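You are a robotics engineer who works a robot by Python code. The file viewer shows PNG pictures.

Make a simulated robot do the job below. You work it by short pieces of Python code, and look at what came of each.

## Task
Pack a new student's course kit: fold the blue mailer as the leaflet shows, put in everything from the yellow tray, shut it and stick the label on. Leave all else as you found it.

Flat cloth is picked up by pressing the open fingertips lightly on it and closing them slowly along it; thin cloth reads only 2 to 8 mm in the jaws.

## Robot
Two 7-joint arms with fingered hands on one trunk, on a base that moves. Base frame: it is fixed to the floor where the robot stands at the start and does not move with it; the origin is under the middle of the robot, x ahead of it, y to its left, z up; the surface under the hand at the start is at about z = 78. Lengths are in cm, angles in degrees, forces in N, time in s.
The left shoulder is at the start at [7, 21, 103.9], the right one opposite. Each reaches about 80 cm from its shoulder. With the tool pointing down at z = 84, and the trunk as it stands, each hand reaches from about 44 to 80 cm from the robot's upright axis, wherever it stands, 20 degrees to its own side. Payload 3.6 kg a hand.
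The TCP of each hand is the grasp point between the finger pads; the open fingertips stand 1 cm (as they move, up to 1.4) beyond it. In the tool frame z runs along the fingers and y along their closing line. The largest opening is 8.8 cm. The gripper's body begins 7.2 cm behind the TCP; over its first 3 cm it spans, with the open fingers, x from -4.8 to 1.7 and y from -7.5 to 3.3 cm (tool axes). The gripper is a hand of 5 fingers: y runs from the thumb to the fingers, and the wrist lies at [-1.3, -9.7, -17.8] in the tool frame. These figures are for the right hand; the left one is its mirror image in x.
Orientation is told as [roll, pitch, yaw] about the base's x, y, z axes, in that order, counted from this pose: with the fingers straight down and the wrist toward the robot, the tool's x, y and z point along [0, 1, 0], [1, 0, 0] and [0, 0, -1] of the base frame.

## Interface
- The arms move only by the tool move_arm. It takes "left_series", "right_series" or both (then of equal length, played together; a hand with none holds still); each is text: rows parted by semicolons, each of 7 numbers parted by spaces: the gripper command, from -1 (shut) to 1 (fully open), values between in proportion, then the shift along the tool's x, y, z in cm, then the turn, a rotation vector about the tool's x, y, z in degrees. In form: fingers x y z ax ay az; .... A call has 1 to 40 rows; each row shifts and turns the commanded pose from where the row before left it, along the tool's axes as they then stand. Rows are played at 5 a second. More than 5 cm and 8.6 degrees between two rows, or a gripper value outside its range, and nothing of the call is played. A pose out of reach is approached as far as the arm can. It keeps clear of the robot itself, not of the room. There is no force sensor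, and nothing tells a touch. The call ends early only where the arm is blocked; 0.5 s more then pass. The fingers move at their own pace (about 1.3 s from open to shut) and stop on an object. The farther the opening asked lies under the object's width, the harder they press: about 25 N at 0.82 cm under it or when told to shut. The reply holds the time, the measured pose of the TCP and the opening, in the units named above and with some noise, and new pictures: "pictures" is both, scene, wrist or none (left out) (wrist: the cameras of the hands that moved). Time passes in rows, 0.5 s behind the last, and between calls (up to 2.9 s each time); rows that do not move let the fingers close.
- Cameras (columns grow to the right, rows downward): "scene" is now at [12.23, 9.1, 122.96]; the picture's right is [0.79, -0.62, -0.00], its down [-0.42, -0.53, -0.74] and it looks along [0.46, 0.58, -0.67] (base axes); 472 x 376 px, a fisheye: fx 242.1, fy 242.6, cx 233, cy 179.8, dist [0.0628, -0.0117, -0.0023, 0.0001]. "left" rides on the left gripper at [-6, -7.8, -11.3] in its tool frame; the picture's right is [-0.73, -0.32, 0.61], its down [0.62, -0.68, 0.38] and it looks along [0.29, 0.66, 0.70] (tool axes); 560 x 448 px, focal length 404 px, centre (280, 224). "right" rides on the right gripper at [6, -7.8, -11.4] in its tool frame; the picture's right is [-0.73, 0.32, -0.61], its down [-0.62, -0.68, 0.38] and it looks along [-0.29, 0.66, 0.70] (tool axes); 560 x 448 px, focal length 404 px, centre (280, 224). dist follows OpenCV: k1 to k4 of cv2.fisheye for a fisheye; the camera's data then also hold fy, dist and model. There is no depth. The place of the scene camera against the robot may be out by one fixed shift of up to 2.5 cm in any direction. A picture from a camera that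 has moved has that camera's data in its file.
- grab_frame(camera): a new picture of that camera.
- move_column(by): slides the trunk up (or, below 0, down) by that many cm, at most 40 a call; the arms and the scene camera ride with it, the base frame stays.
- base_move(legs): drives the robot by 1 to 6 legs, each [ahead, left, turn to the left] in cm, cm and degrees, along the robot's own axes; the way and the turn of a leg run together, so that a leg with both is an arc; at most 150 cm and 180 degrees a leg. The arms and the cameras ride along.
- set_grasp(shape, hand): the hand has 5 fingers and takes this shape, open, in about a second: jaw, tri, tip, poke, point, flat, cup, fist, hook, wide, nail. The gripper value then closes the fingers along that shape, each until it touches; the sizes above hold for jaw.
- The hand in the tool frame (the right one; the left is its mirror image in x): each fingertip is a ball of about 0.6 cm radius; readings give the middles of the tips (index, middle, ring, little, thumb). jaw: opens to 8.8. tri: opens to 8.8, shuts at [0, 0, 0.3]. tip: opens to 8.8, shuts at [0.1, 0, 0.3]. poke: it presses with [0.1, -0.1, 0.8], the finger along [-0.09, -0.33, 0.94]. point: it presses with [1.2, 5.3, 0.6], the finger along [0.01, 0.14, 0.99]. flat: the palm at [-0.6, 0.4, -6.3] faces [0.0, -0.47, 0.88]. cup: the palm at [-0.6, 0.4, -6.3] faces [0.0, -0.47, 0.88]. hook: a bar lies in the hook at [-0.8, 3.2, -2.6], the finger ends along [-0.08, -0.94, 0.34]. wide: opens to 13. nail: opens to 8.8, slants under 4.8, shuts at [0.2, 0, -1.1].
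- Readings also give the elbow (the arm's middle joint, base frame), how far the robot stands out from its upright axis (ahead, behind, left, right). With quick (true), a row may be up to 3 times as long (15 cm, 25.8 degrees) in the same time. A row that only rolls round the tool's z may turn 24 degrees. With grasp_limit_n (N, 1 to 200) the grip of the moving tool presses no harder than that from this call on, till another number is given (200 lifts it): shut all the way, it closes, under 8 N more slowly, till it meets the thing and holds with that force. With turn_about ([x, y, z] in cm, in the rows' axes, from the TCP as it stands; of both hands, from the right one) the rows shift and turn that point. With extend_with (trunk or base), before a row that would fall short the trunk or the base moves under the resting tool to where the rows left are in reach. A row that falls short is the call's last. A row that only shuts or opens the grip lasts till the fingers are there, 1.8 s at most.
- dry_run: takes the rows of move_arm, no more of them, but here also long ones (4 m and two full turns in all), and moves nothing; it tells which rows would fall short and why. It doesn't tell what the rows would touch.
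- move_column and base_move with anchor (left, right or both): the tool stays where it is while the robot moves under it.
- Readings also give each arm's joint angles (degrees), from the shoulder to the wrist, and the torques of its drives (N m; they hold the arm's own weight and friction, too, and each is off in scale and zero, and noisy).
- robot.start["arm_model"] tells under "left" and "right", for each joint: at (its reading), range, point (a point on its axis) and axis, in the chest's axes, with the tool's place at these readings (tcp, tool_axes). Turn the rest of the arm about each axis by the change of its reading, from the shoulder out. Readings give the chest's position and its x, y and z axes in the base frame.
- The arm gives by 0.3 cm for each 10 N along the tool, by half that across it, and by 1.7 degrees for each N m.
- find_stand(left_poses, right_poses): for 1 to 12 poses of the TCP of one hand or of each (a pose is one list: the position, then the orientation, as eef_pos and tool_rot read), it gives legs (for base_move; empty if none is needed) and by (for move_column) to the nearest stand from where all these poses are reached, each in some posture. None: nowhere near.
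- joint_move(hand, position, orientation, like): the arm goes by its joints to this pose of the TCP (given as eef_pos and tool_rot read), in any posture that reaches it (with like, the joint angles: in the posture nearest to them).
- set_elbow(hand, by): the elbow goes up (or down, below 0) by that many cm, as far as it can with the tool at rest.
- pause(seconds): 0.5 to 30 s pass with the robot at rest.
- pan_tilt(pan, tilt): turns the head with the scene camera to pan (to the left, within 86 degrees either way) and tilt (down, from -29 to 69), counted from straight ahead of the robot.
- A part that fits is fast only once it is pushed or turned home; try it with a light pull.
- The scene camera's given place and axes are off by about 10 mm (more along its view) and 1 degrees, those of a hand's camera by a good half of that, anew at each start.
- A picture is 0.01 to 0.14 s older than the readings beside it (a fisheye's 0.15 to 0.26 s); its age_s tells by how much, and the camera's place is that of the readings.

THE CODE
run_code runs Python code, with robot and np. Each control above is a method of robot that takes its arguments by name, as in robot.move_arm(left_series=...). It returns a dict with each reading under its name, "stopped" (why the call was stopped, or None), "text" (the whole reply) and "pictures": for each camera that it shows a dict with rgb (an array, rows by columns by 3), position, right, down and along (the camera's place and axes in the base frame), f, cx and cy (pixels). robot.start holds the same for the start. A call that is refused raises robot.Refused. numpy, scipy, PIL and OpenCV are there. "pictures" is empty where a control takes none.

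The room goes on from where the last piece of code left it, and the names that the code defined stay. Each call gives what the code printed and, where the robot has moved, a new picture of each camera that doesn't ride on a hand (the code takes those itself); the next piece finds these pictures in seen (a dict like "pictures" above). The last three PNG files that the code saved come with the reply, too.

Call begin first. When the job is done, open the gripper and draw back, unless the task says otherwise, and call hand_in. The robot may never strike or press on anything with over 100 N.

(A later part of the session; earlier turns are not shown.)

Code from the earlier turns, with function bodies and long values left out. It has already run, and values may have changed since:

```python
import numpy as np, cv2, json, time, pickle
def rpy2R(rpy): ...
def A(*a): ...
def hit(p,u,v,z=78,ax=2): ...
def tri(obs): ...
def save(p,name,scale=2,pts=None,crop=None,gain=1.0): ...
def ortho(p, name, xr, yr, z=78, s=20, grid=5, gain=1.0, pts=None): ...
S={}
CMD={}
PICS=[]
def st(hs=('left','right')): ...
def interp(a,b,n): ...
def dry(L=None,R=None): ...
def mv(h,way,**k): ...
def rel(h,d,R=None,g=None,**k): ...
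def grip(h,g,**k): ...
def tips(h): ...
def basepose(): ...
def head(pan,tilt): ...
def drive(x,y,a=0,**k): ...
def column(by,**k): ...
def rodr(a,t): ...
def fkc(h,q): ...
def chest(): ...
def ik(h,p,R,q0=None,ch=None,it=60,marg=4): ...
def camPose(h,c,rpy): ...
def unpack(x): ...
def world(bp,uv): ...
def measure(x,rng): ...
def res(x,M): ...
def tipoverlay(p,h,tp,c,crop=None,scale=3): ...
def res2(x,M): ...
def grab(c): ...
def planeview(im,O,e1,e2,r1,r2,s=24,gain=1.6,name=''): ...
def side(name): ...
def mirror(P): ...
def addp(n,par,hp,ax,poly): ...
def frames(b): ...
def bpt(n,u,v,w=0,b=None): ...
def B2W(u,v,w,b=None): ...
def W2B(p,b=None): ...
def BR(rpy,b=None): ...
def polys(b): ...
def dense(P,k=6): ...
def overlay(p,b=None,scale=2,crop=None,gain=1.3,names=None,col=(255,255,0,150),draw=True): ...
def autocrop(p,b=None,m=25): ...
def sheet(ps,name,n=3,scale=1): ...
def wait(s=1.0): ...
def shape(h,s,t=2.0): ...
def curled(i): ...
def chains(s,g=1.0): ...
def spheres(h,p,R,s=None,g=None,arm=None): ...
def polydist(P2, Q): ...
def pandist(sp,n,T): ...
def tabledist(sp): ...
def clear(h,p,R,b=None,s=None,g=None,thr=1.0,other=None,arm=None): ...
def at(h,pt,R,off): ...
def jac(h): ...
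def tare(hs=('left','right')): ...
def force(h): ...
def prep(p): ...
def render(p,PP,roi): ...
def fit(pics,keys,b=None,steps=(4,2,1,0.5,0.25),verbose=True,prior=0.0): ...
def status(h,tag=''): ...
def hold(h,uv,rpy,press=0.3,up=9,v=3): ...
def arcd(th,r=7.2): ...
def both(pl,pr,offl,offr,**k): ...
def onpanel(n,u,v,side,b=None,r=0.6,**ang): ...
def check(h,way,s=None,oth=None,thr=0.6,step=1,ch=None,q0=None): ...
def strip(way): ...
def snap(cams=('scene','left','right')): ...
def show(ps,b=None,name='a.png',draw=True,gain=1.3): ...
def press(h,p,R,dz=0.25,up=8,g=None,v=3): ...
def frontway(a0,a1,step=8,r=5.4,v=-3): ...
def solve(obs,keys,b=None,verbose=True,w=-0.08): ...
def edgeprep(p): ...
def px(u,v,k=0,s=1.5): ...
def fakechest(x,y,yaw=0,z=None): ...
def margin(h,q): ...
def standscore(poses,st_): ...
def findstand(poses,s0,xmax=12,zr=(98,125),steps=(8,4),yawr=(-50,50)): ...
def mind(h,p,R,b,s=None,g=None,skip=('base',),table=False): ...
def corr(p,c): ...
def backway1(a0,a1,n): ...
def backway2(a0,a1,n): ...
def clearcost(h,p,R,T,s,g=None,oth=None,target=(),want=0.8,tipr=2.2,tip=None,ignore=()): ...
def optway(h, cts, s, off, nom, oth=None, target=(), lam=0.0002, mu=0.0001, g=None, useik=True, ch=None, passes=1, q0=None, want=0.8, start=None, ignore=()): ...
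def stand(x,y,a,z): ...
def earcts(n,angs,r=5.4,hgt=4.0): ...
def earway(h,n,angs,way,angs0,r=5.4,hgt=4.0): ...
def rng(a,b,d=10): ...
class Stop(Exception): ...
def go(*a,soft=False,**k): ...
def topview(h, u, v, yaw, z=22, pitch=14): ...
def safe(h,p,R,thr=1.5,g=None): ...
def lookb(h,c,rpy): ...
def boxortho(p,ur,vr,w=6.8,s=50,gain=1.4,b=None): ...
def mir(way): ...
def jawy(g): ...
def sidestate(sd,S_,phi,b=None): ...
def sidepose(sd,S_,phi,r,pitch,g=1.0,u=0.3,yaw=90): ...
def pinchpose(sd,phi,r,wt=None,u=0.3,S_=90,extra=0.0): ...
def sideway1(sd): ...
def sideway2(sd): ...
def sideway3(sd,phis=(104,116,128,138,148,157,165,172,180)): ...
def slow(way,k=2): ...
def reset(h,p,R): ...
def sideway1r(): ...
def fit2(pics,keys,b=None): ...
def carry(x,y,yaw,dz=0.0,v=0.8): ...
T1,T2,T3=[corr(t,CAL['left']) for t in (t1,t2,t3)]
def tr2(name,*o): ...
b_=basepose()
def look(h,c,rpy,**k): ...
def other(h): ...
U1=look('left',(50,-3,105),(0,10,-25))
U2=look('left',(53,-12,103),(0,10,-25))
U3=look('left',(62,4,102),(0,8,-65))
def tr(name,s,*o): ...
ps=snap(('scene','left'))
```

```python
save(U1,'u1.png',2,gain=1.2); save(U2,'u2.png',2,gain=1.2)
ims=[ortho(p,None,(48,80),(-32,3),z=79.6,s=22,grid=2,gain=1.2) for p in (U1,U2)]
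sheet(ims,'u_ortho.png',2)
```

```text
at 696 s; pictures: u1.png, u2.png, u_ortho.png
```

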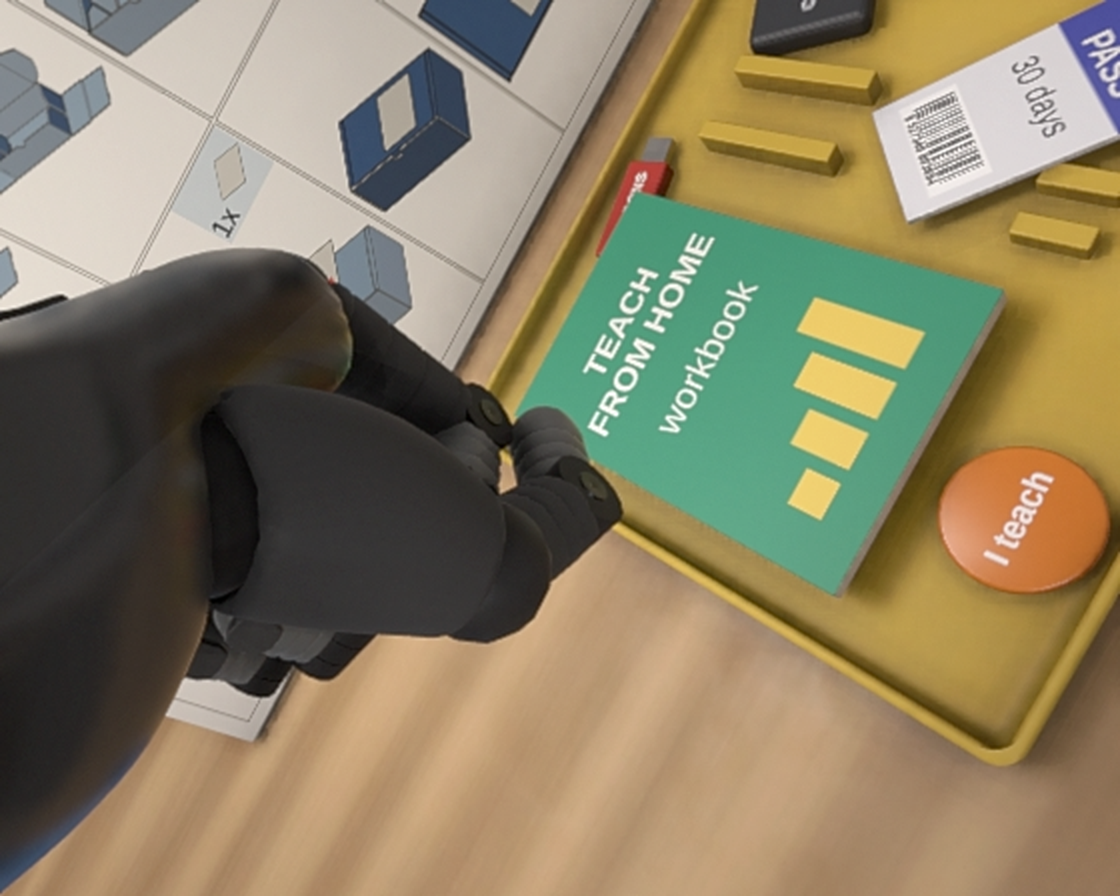

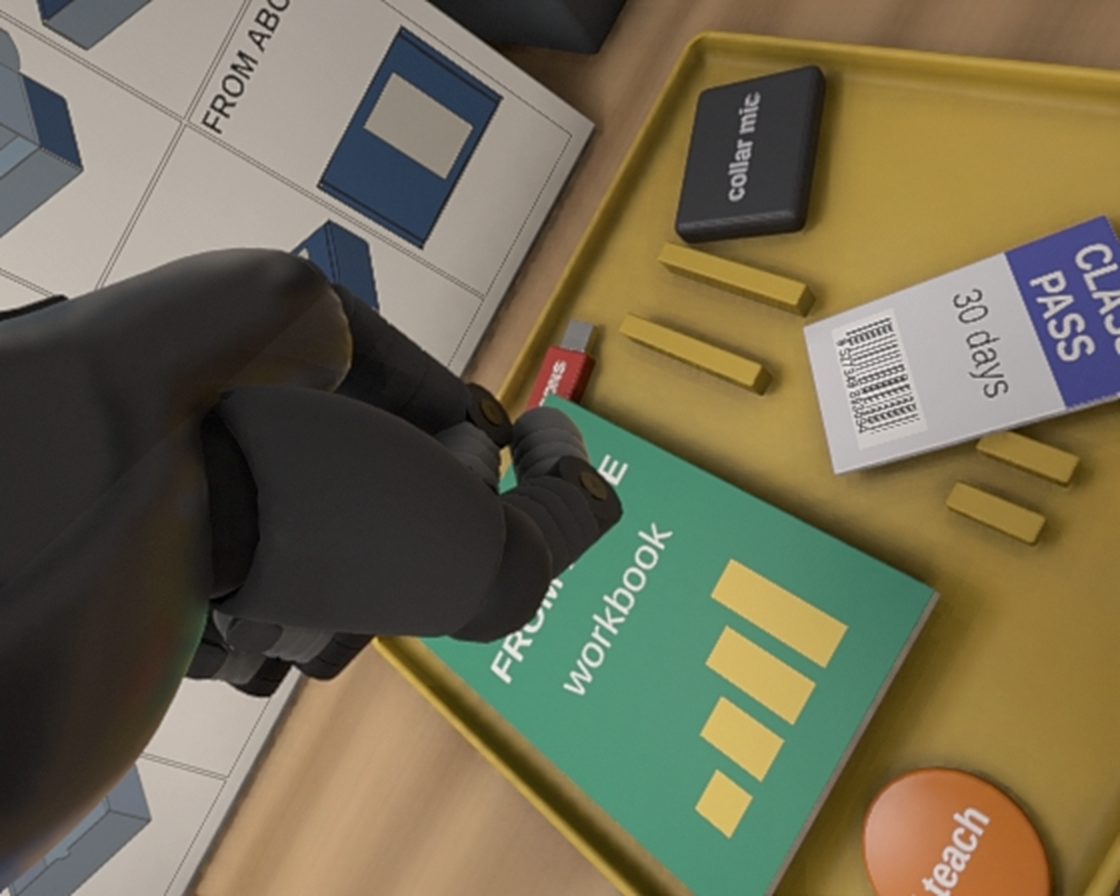

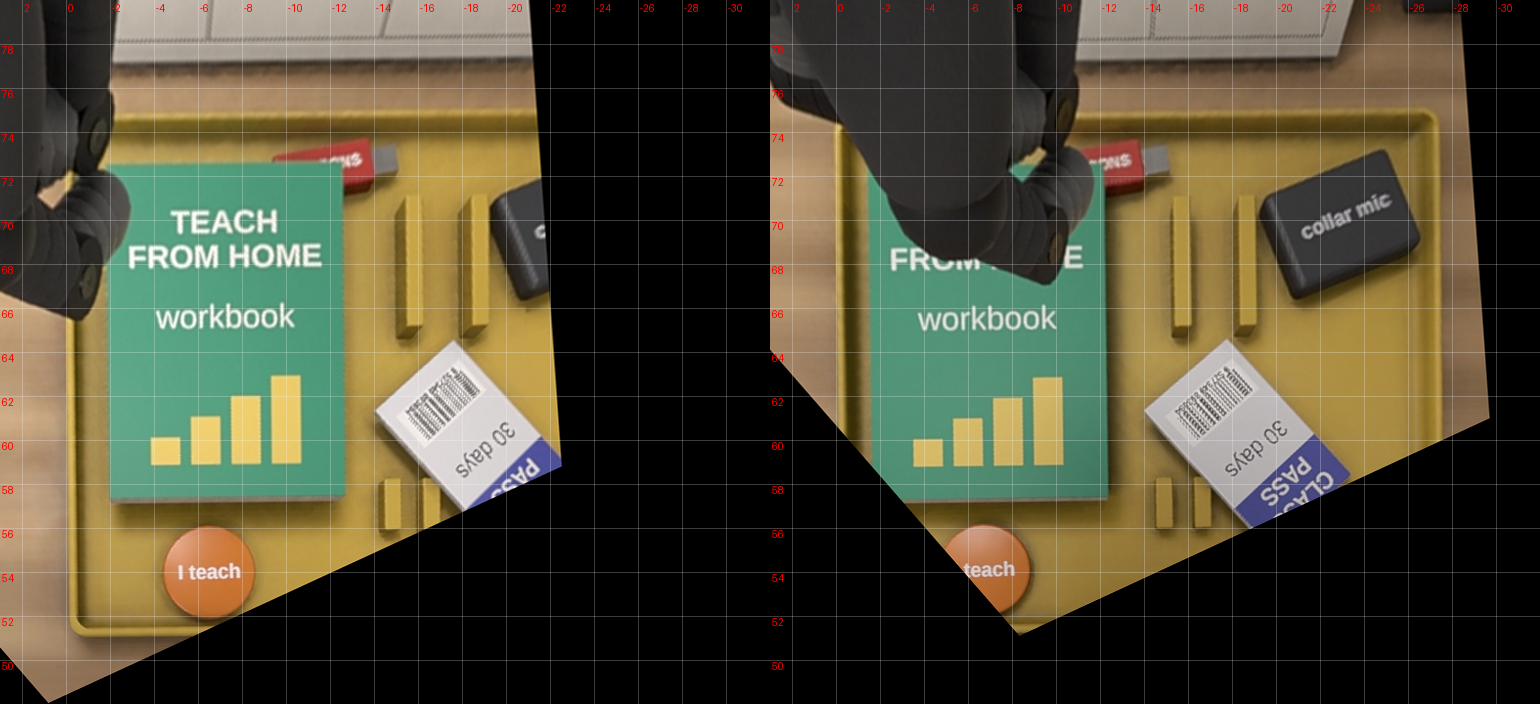

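```python
h='left'
Rb=rpy2R((0,0,-90))
for p_ in [A(64,-7.1,92),A(64,-7.1,80)]:
    q,ep,er,pts=ik(h,p_,Rb); print(q.round(),ep,er,pts[3].round())
q,ep,er,pts=ik(h,B2W(0,0,1),BR((0,0,0))); print(q.round(),ep,er)
mv(h,[(CMD[h][0]+A(-3,0,4),None),(A(64,-7.1,93),Rb)])
shape(h,'wide')
for g in (1,0.8,0.6,0.5,0.4,0.2):
    grip(h,g,quiet=True); wait(0.6); print(g,S['left_gripper_width'],np.array(S['left_fingertips']).round(2).tolist())
grip(h,1.0,quiet=True); wait(0.8)
ps=snap(('scene','left')); save(ps[1],'l_w.png',2,gain=1.2)
```

```text
[ 84.   5. -83.  56. 107. -64. -45.] 2.5184204728315197e-14 1.8096031007968042e-14 [ 44.  23. 109.]
[ 70.   1. -79.  46.  98. -59. -56.] 2.1972320632906738e-14 1.648953192952193e-14 [ 43.  21. 102.]
[ 60.  73. -84. 112.  41. -48.  58.] 2.0097183471152322e-14 1.0798583331725841e-14
left p [63.93 -7.07 93.11] rpy [ -0.1   0.3 -89.9] w 0.02  err [-0.07  0.03  0.11] 0.3deg q [ 84   5 -80  57 104 -66 -44] elb [ 44.  23. 109.]
1 13.02 [[-0.43, 6.99, -1.21], [0.89, 7.07, -1.07], [2.32, 7.1, -1.37], [3.9, 6.59, -3.33], [-0.06, -7.08, -1.32]]
0.8 11.59 [[-0.47, 6.34, -0.7], [0.87, 6.44, -0.53], [2.32, 6.44, -0.84], [3.77, 6.1, -2.7], [0.0, -6.48, -0.71]]
0.6 10.36 [[-0.51, 5.78, -0.23], [0.95, 5.83, -0.12], [2.32, 5.8, -0.42], [3.65, 5.63, -2.23], [0.0, -5.73, -0.28]]
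0.5 9.88 [[-0.52, 5.42, -0.07], [0.95, 5.5, 0.09], [2.26, 5.45, -0.2], [3.57, 5.22, -1.96], [-0.01, -5.49, -0.16]]
0.4 9.09 [[-0.45, 5.1, 0.2], [0.84, 5.18, 0.12], [2.33, 5.07, -0.02], [3.6, 5.02, -1.71], [0.01, -5.27, 0.01]]
0.2 7.74 [[-0.52, 4.24, 0.51], [0.97, 4.5, 0.19], [2.24, 4.6, 0.1], [3.57, 4.39, -1.44], [0.01, -4.48, 0.19]]
at 713 s; pictures: scene, l_w.png
```

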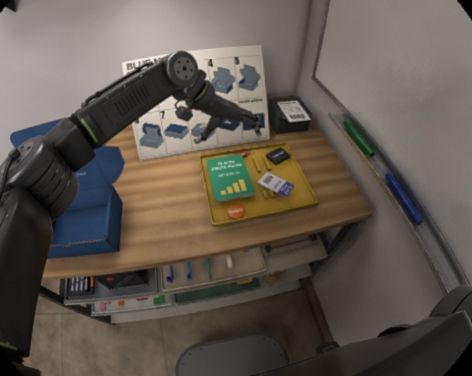

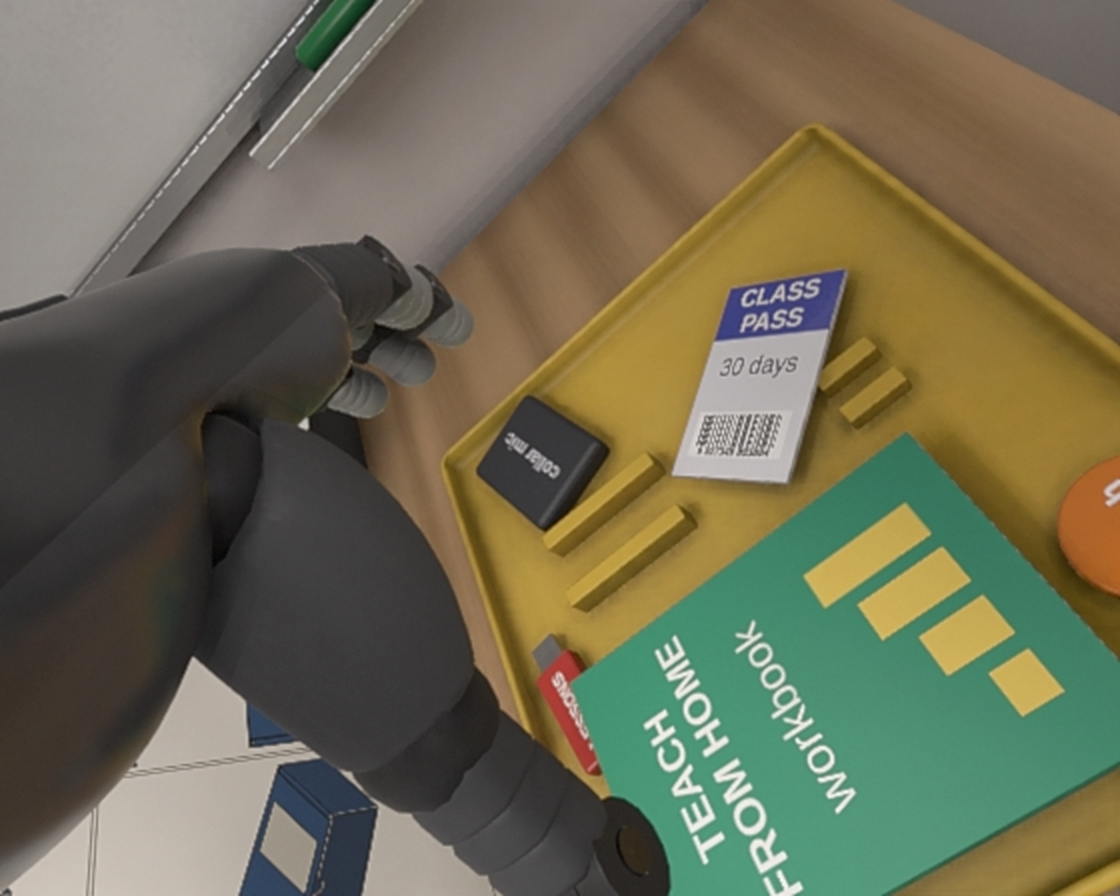

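```python
V1=ps[1]
tr('book FR',2,(V1,908,433),(U1,1003,289),(U2,935,593))
tr('book BR',2,(V1,570,683),(U1,627,194),(U2,551,396),(U3,654,261))
for z in (80.2,80.4): print(hit(U1,838/2,594/2,z),hit(U3,690/2,545/2,z))
tr('card c1',2,(V1,673,474),(U1,873,112),(U2,804,328),(U3,832,75))
tr('card c2',2,(V1,789,482),(U1,909,218),(U2,838,472),(U3,966,96))
tr('card c3',2,(V1,732,283),(U2,1106,217))
tr('usb tip',2,(V1,540,644),(U1,660,138),(U2,581,321),(U3,629,225))
tr('rail1 near',2,(V1,680,508),(U1,832,155),(U2,758,377))
c=V1['rgb']; 
save(V1,'v1crop.png',5,crop=(220,110,480,400),gain=1.3)
```

```text
book FR [ 57.21 -12.3   80.54] [array([-0. , -0.4]), array([-0.2,  0.7]), array([-0.1, -0.7])]
book BR [ 71.65 -11.97  80.76] [array([-0.5,  1.8]), array([ 3.1, -0.1]), array([-2.5, -0.6]), array([ 0.5, -0.7])]
[57.08 -2.12 80.2 ] [71.8  -1.95 80.2 ]
[57.02 -2.12 80.4 ] [71.71 -1.89 80.4 ]
card c1 [ 64.99 -18.06  78.76] [array([-0.5,  1. ]), array([-0.1,  1. ]), array([ 0.6, -0.9]), array([ 0.6, -1.1])]
card c2 [ 61.35 -14.17  79.45] [array([-1.6,  0.6]), array([0.2, 1.4]), array([ 0.4, -0.7]), array([ 1.3, -0.8])]
card c3 [ 58.42 -23.45  79.48] [array([0.1, 0.3]), array([ 0.4, -0.4])]
usb tip [ 73.21 -15.19  79.22] [array([-0.8,  0.5]), array([0.1, 0.2]), array([ 0.3, -0.2]), array([ 0.5, -0.3])]
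rail1 near [ 65.01 -15.73  79.86] [array([0.7, 0.5]), array([ 0.2, -0.9]), array([-0.1, -0.2])]
at 713 s; pictures: v1crop.png
```

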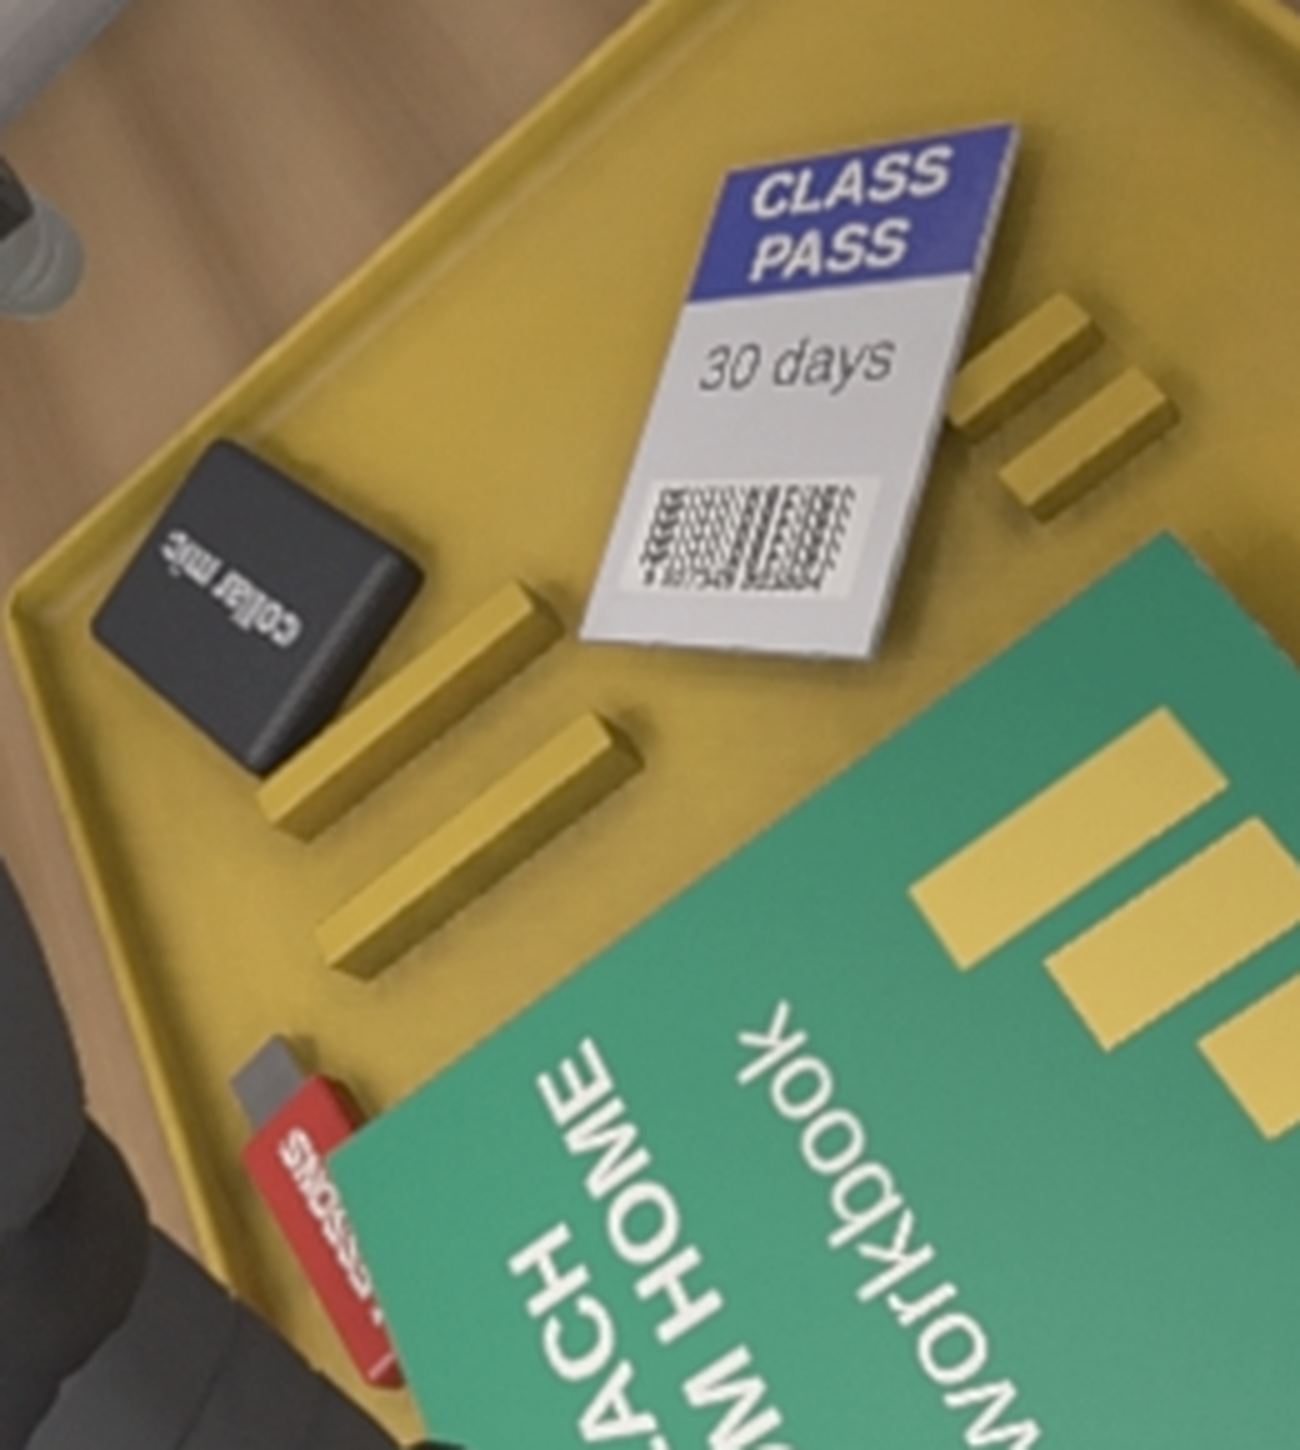

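```python
h='left'
Rb=rpy2R((0,0,-89.3))
pb=A(64.1,-7.1,79.8)
mv(h,[(pb+A(0,0,3),Rb,0.88)],quiet=True); tare([h])
mv(h,(pb,Rb),v=0.7); status(h)
print(tips(h))
ps=snap(('scene','left'))
sheet([overlay(ps[0],None,4,(170,110,380,250),draw=False),overlay(ps[1],None,1.5,draw=False)],'b1.png',2)
```

```text
left p [64.06 -7.08 79.98] rpy [  0.    0.  -89.4] w 12.2  err [-0.04  0.02  0.18] 0.1deg q [ 72   1 -83  47 101 -57 -54] elb [ 43.  22. 103.]
 left p [64.06 -7.08 79.98] err [-0.04  0.02  0.18] F [-1.   1.9  1.1] idx [-0.48  6.75 -0.85] th [-0.07 -6.72 -0.88]
[[ 63.65 -13.83  80.83]
 [ 65.01 -13.81  80.67]
 [ 66.46 -13.83  81.09]
 [ 67.97 -13.36  82.89]
 [ 63.92  -0.36  80.86]]
at 716 s; pictures: scene, b1.png
```

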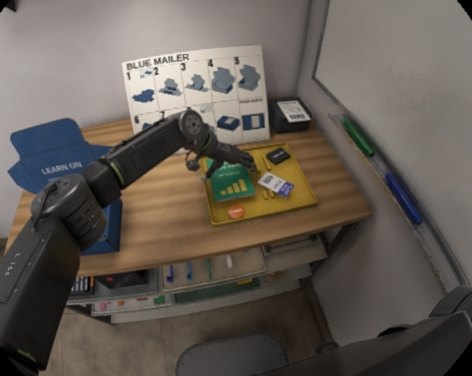

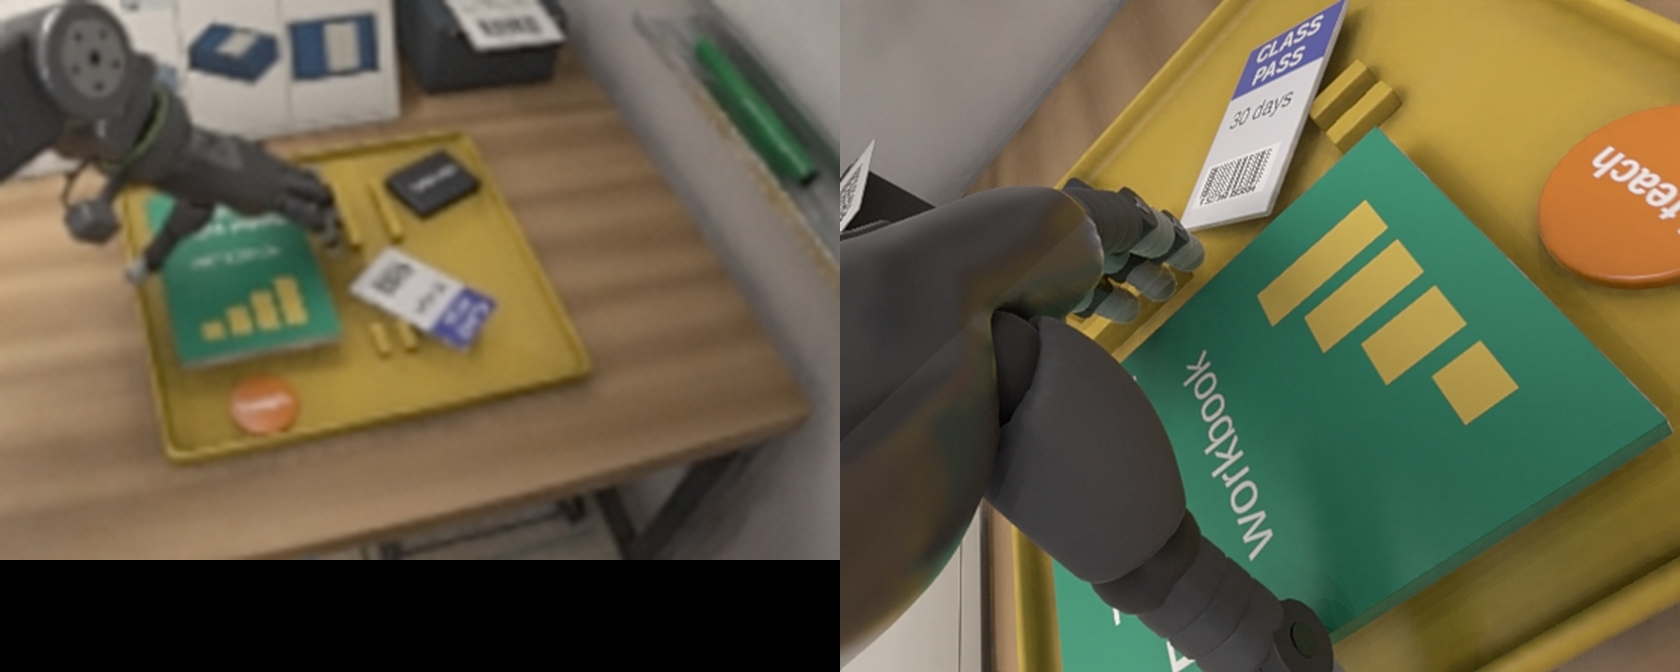

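```python
V2=ps[1]
tr('book FR',1,(V1,454,216.5),(U1,501.5,144.5),(U2,467.5,296.5),(V2,(1378-840)/1.5,128/1.5))
tr('book FL',1,(U1,419,297),(V2,(1668-840)/1.5,421/1.5))
rel(h,(0,0,-0.3),v=0.3,quiet=True)
grip(h,0.68,grasp_limit_n=12,quiet=True); wait(0.5); status(h); print(tips(h))
grip(h,0.3,quiet=True); wait(0.8); status(h); print(S['left_gripper_width']); print(tips(h))
ps=snap(('scene','left'))
sheet([overlay(ps[0],None,4,(170,110,380,250),draw=False),overlay(ps[1],None,1.5,draw=False)],'b2.png',2)
```

```text
book FR [ 57.23 -12.36  80.26] [array([0.6, 1.1]), array([0.5, 1.9]), array([ 1.1, -1.1]), array([-3.2, -1. ])]
book FL [57.07 -2.07 80.11] [array([0.2, 1. ]), array([-3. , -0.8])]
 left p [64.14 -7.06 79.55] err [0.04 0.04 0.05] F [-0.2  0.4 -0. ] idx [-0.47  6.03 -0.36] th [-0.09 -6.06 -0.5 ]
[[ 63.73 -13.09  79.9 ]
 [ 65.06 -13.06  79.84]
 [ 66.47 -13.13  80.11]
 [ 67.85 -12.81  81.93]
 [ 63.99  -1.    80.06]]
 left p [64.29 -7.1  79.61] err [0.19 0.   0.11] F [-0.3  1.7  2.4] idx [-0.64  5.72 -0.17] th [-0.01 -5.87 -0.26]
10.14
[[ 63.73 -12.83  79.79]
 [ 65.32 -12.7   79.67]
 [ 66.64 -12.72  79.9 ]
 [ 67.98 -11.97  81.34]
 [ 64.19  -1.23  79.86]]
at 721 s; pictures: scene, b2.png
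```

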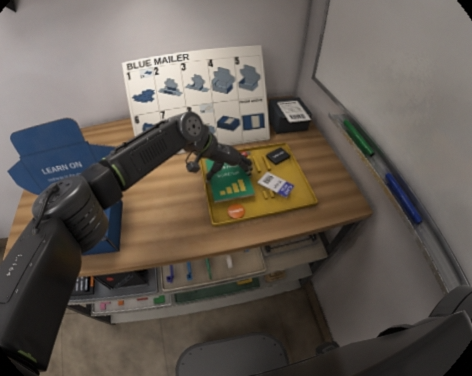

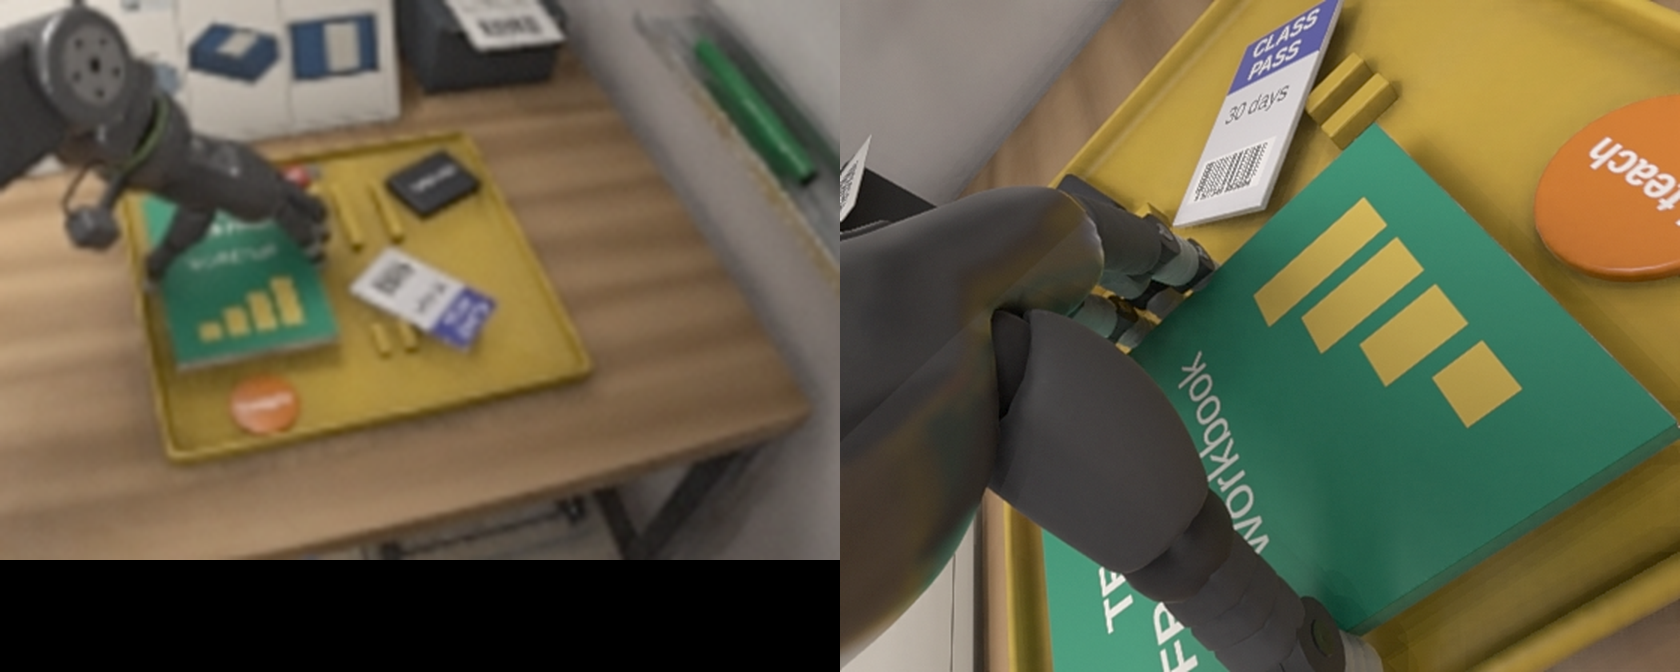

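```python
V3=ps[1]
rel(h,(0,0,1.0),v=0.3,quiet=True); rel(h,(0,0,2.5),v=0.6,quiet=True); wait(1.0); status(h); print(S['left_gripper_width'])
ps=snap(('scene','left'))
sheet([overlay(ps[0],None,4,(170,110,380,250),draw=False),overlay(ps[1],None,1.5,draw=False)],'b3.png',2)
```

```text
left p [64.09 -7.12 83.22] err [-0.01 -0.02  0.22] F [-0.6  0.6 -1.1] idx [-0.45  5.56 -0.07] th [-0.01 -5.87 -0.26]
10.14
at 725 s; pictures: scene, b3.png
```

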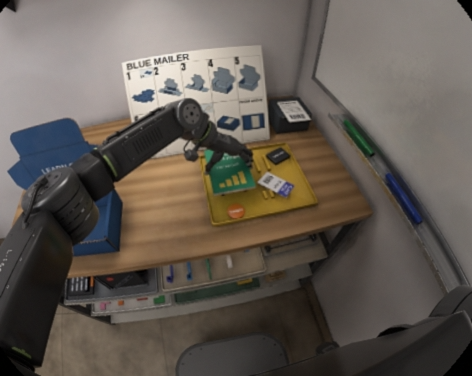

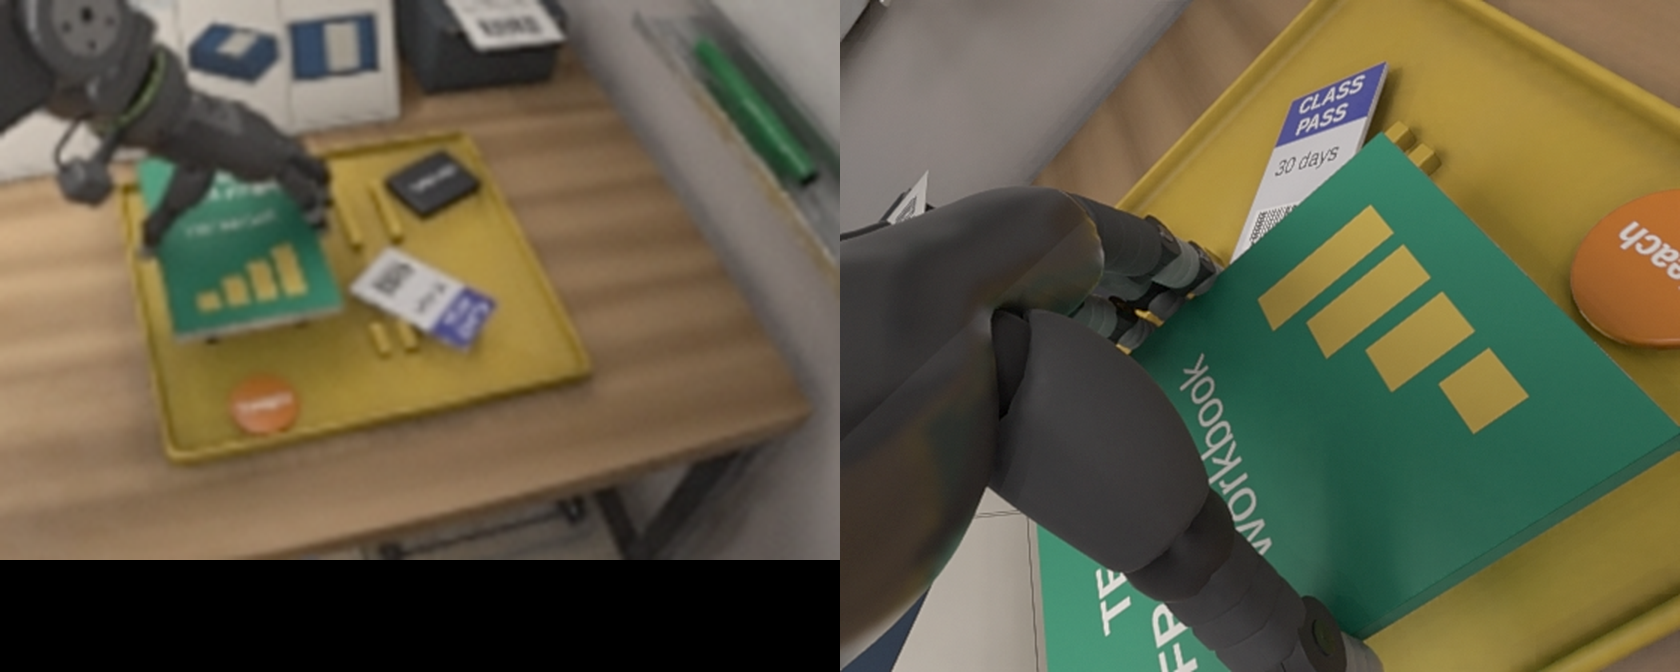

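```python
way=[(A(60,-4,84),Rb),(A(56,7,84.5),rpy2R((0,0,-45))),(A(55,11,88.5),rpy2R((0,0,-15))),(A(55.3,18,89),BR((0,0,0))),(B2W(-0.3,-0.2,10.8),BR((0,0,0)))]
dry(L=way+[(B2W(0,-0.2,0.8),BR((0,0,0)))])
mv(h,way,v=1.5,w=4); wait(0.5); print(S['left_gripper_width'])
s1=head(22,50); l1=grab('left')
sheet([overlay(s1,None,3,(90,60,370,290)),overlay(l1,None,1.5)],'b4.png',2)
```

```text
every row is in reach
left fingertips at the last pose, as now bent (base frame): [[45.7, 53.1, 79.3], [45.2, 54.4, 79.2], [44.8, 55.7, 79.4], [43.6, 56.7, 80.8], [34.9, 49.6, 79.4]]
left p [55.85 33.81 89.  ] rpy [ 0.2 -0.1 -0.4] w 10.06  err [-0.05  0.03  0.  ] 0.4deg q [  91   77 -100  121   55  -57   54] elb [ 23.  53. 111.]
10.06
at 736 s; pictures: scene, b4.png
```

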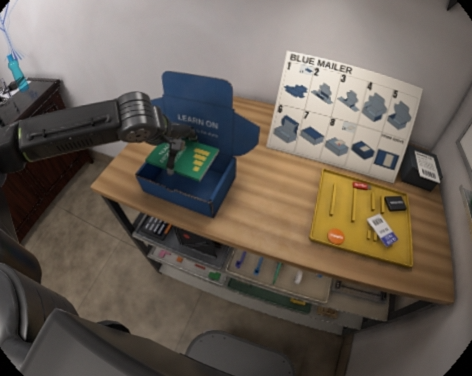

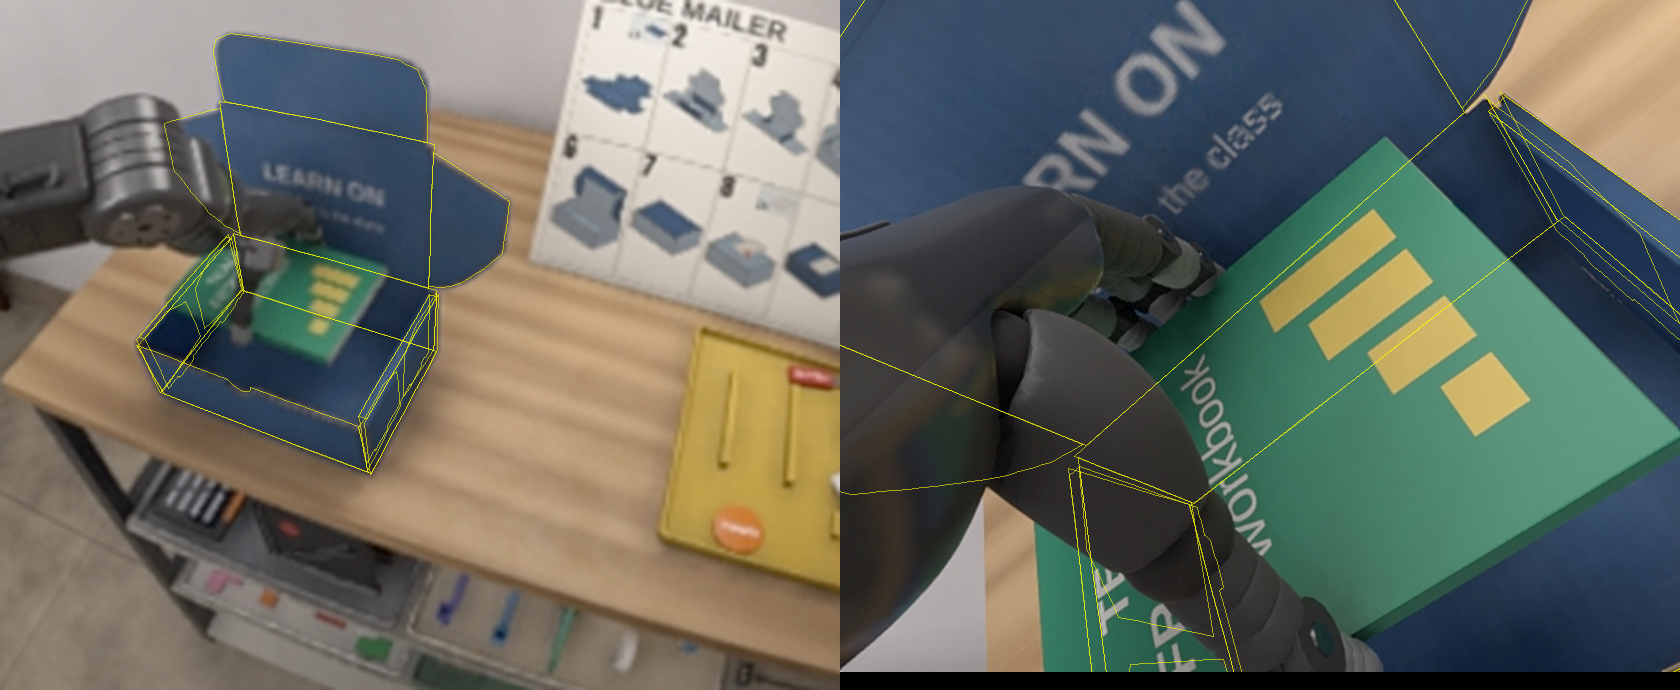

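```python
Rp=BR((0,0,0))
mv(h,(B2W(0.05,-0.2,8.5),Rp),v=1,quiet=True); tare([h])
mv(h,(B2W(0.05,-0.2,4),Rp),v=1,quiet=True); status(h)
mv(h,(B2W(0.05,-0.2,1.2),Rp),v=0.7,quiet=True); status(h)
mv(h,(B2W(0.05,-0.2,0.55),Rp),v=0.3,quiet=True); status(h); print(W2B(tips(h)))
ps=snap(('scene','left'))
sheet([overlay(ps[0],None,3,(90,60,370,290)),overlay(ps[1],None,1.5)],'b5.png',2)
```

```text
left p [56.19 33.63 82.2 ] err [-0.05 -0.15  0.  ] F [ 0.5 -0.  -0.6] idx [-0.45  5.56 -0.07] th [-0.01 -5.87 -0.26]
 left p [56.13 33.81 79.51] err [-0.11  0.03  0.11] F [ 2.  -1.2 -2.1] idx [-0.59  5.6  -0.05] th [-0.01 -5.87 -0.26]
 left p [56.28 33.77 78.75] err [ 0.03 -0.01  0.  ] F [ 4.9 -2.3 -3.7] idx [-0.59  5.6  -0.05] th [-0.01 -5.87 -0.26]
[[ 5.69 -0.78  0.62]
 [ 5.71  0.68  0.7 ]
 [ 5.74  2.04  0.93]
 [ 4.99  3.44  2.29]
 [-5.79 -0.24  0.79]]
at 741 s; pictures: scene, b5.png
```

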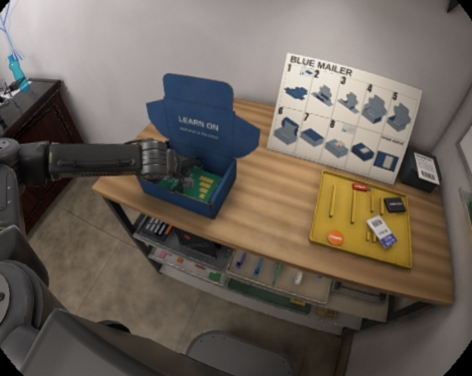

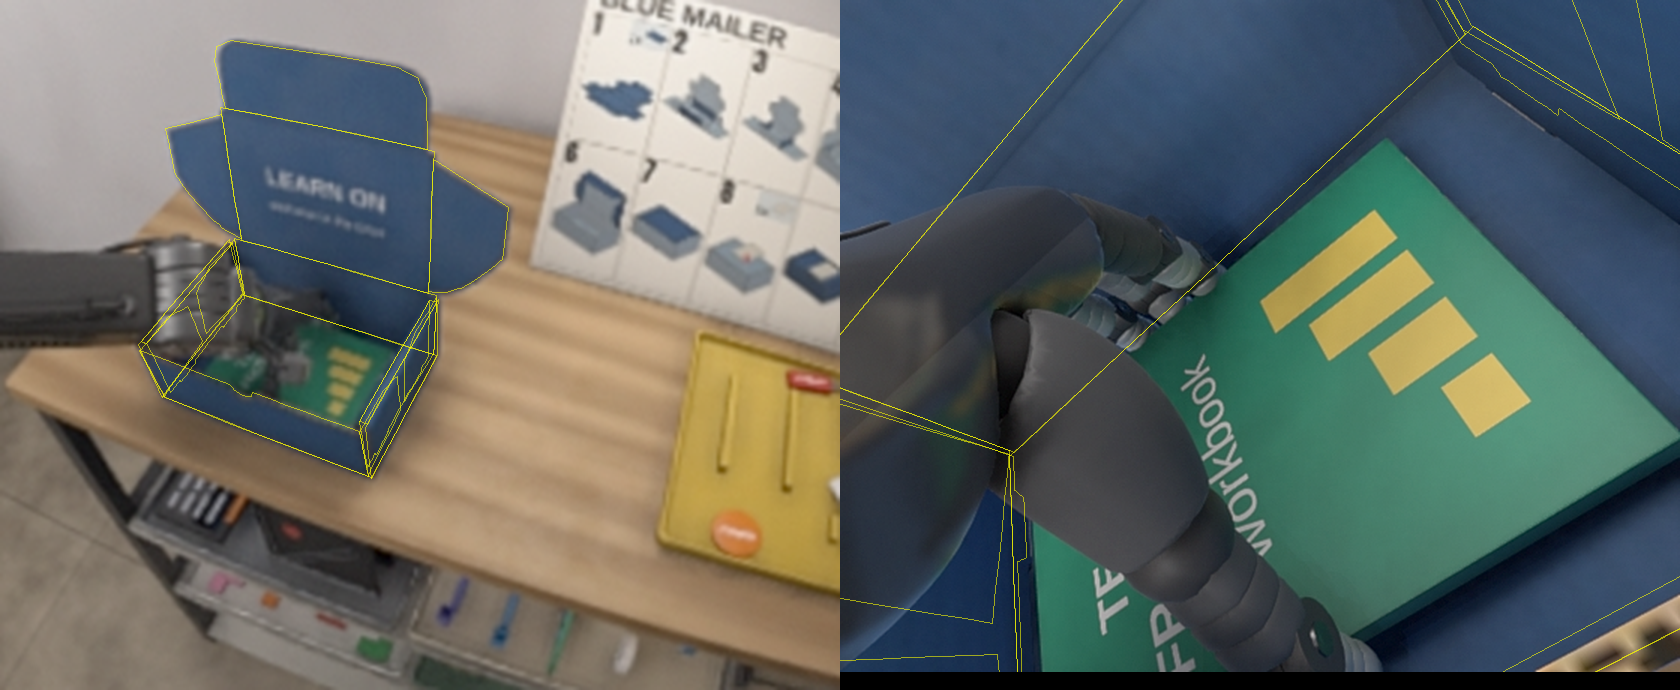

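```python
grip(h,0.72,quiet=True); wait(0.7); print(S['left_gripper_width']); print(W2B(tips(h)))
mv(h,(B2W(0.05,-0.2,2.5),Rp),v=0.5,quiet=True); status(h)
mv(h,[(B2W(0,-0.2,4),Rp,0.5),(B2W(-1,-0.2,12),Rp,0.3)],v=1.2,quiet=True)
ps=snap(('scene','left'))
sheet([overlay(ps[0],None,3,(90,60,370,290)),overlay(ps[1],None,1.5)],'b6.png',2)
```

```text
11.53
[[ 6.28 -0.72  1.05]
 [ 6.4   0.7   1.14]
 [ 6.2   2.16  1.19]
 [ 5.43  3.47  2.68]
 [-6.16 -0.31  1.17]]
 left p [55.96 33.78 80.69] err [-0.29 -0.   -0.01] F [ 4.6 -1.6 -4.3] idx [-0.51  6.07 -0.47] th [ 0.   -6.23 -0.7 ]
at 746 s; pictures: scene, b6.png
```

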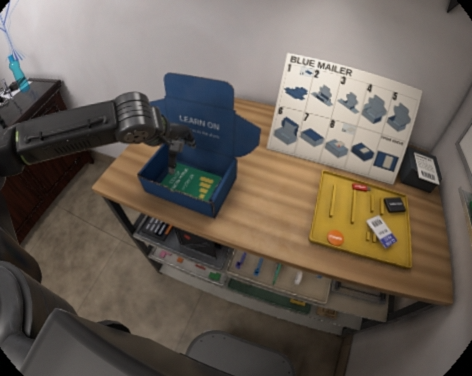

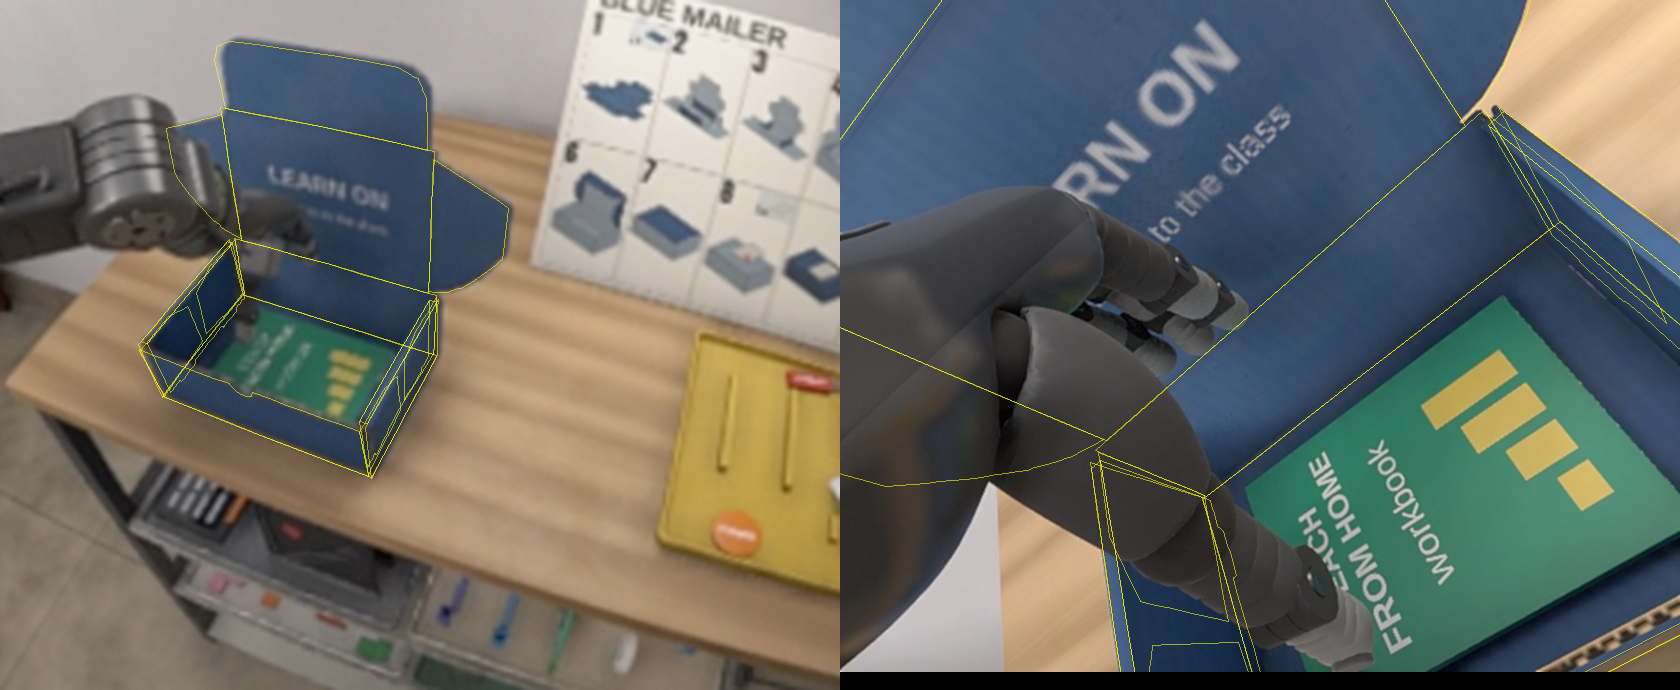

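```python
P={'left':[(A(70.3,-23.1,79.2),rpy2R((0,0,22))),(A(70.3,-23.1,88),rpy2R((0,0,22))),(A(72.6,-11.8,79.2),rpy2R((0,0,9))),(A(60,-19,79.5),rpy2R((0,0,-47)))]}
for s_ in [(6.8,2,0,112),(12,2,-20,112),(12,2,-30,108),(12,0,-35,106),(14,0,-35,106),(12,2,-40,104),(12,-2,-40,104),(14,-4,-40,104)]:
    ch=fakechest(*s_); out=[]
    for w in P['left']+[(B2W(0,0,2),BR((0,0,0))),(B2W(0,0,11),BR((0,0,0)))]:
        q,ep,er,pts=ik('left',w[0],w[1],A(80,20,-85,60,95,-55,0),ch=ch); out.append((round(margin('left',q)),round(ep,1),round(er)))
    print(s_,out)
print(S['stands out'])
```

```text
(6.8, 2, 0, 112) [(4, np.float64(13.6), 10), (4, np.float64(10.3), 9), (4, np.float64(2.6), 4), (13, np.float64(0.0), 0), (30, np.float64(0.0), 0), (23, np.float64(0.0), 0)]
(12, 2, -20, 112) [(4, np.float64(0.0), 0), (4, np.float64(0.0), 0), (9, np.float64(0.0), 0), (22, np.float64(0.0), 0), (12, np.float64(0.0), 0), (5, np.float64(0.0), 0)]
(12, 2, -30, 108) [(4, np.float64(0.0), 0), (4, np.float64(0.0), 0), (7, np.float64(0.0), 0), (19, np.float64(0.0), 0), (8, np.float64(0.0), 0), (4, np.float64(0.1), 0)]
(12, 0, -35, 106) [(4, np.float64(0.0), 0), (4, np.float64(0.0), 0), (5, np.float64(0.0), 0), (17, np.float64(0.0), 0), (5, np.float64(0.0), 0), (4, np.float64(3.1), 4)]
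(14, 0, -35, 106) [(4, np.float64(0.0), 0), (4, np.float64(0.0), 0), (4, np.float64(0.0), 0), (15, np.float64(0.0), 0), (4, np.float64(0.0), 0), (4, np.float64(9.4), 9)]
(12, 2, -40, 104) [(4, np.float64(0.0), 0), (4, np.float64(0.0), 0), (4, np.float64(0.0), 0), (15, np.float64(0.0), 0), (4, np.float64(0.5), 1), (4, np.float64(12.5), 19)]
(12, -2, -40, 104) [(4, np.float64(0.0), 0), (4, np.float64(0.0), 0), (4, np.float64(0.0), 0), (15, np.float64(0.0), 0), (4, np.float64(1.1), 2), (4, np.float64(12.1), 16)]
(14, -4, -40, 104) [(4, np.float64(0.0), 0), (4, np.float64(0.0), 0), (4, np.float64(0.0), 0), (11, np.float64(0.0), 0), (8, np.float64(0.0), 0), (4, np.float64(13.3), 13)]
[54.8, 26.7, 57.2, 32.6]
at 746 s; pictures: none, as the robot has not moved
```

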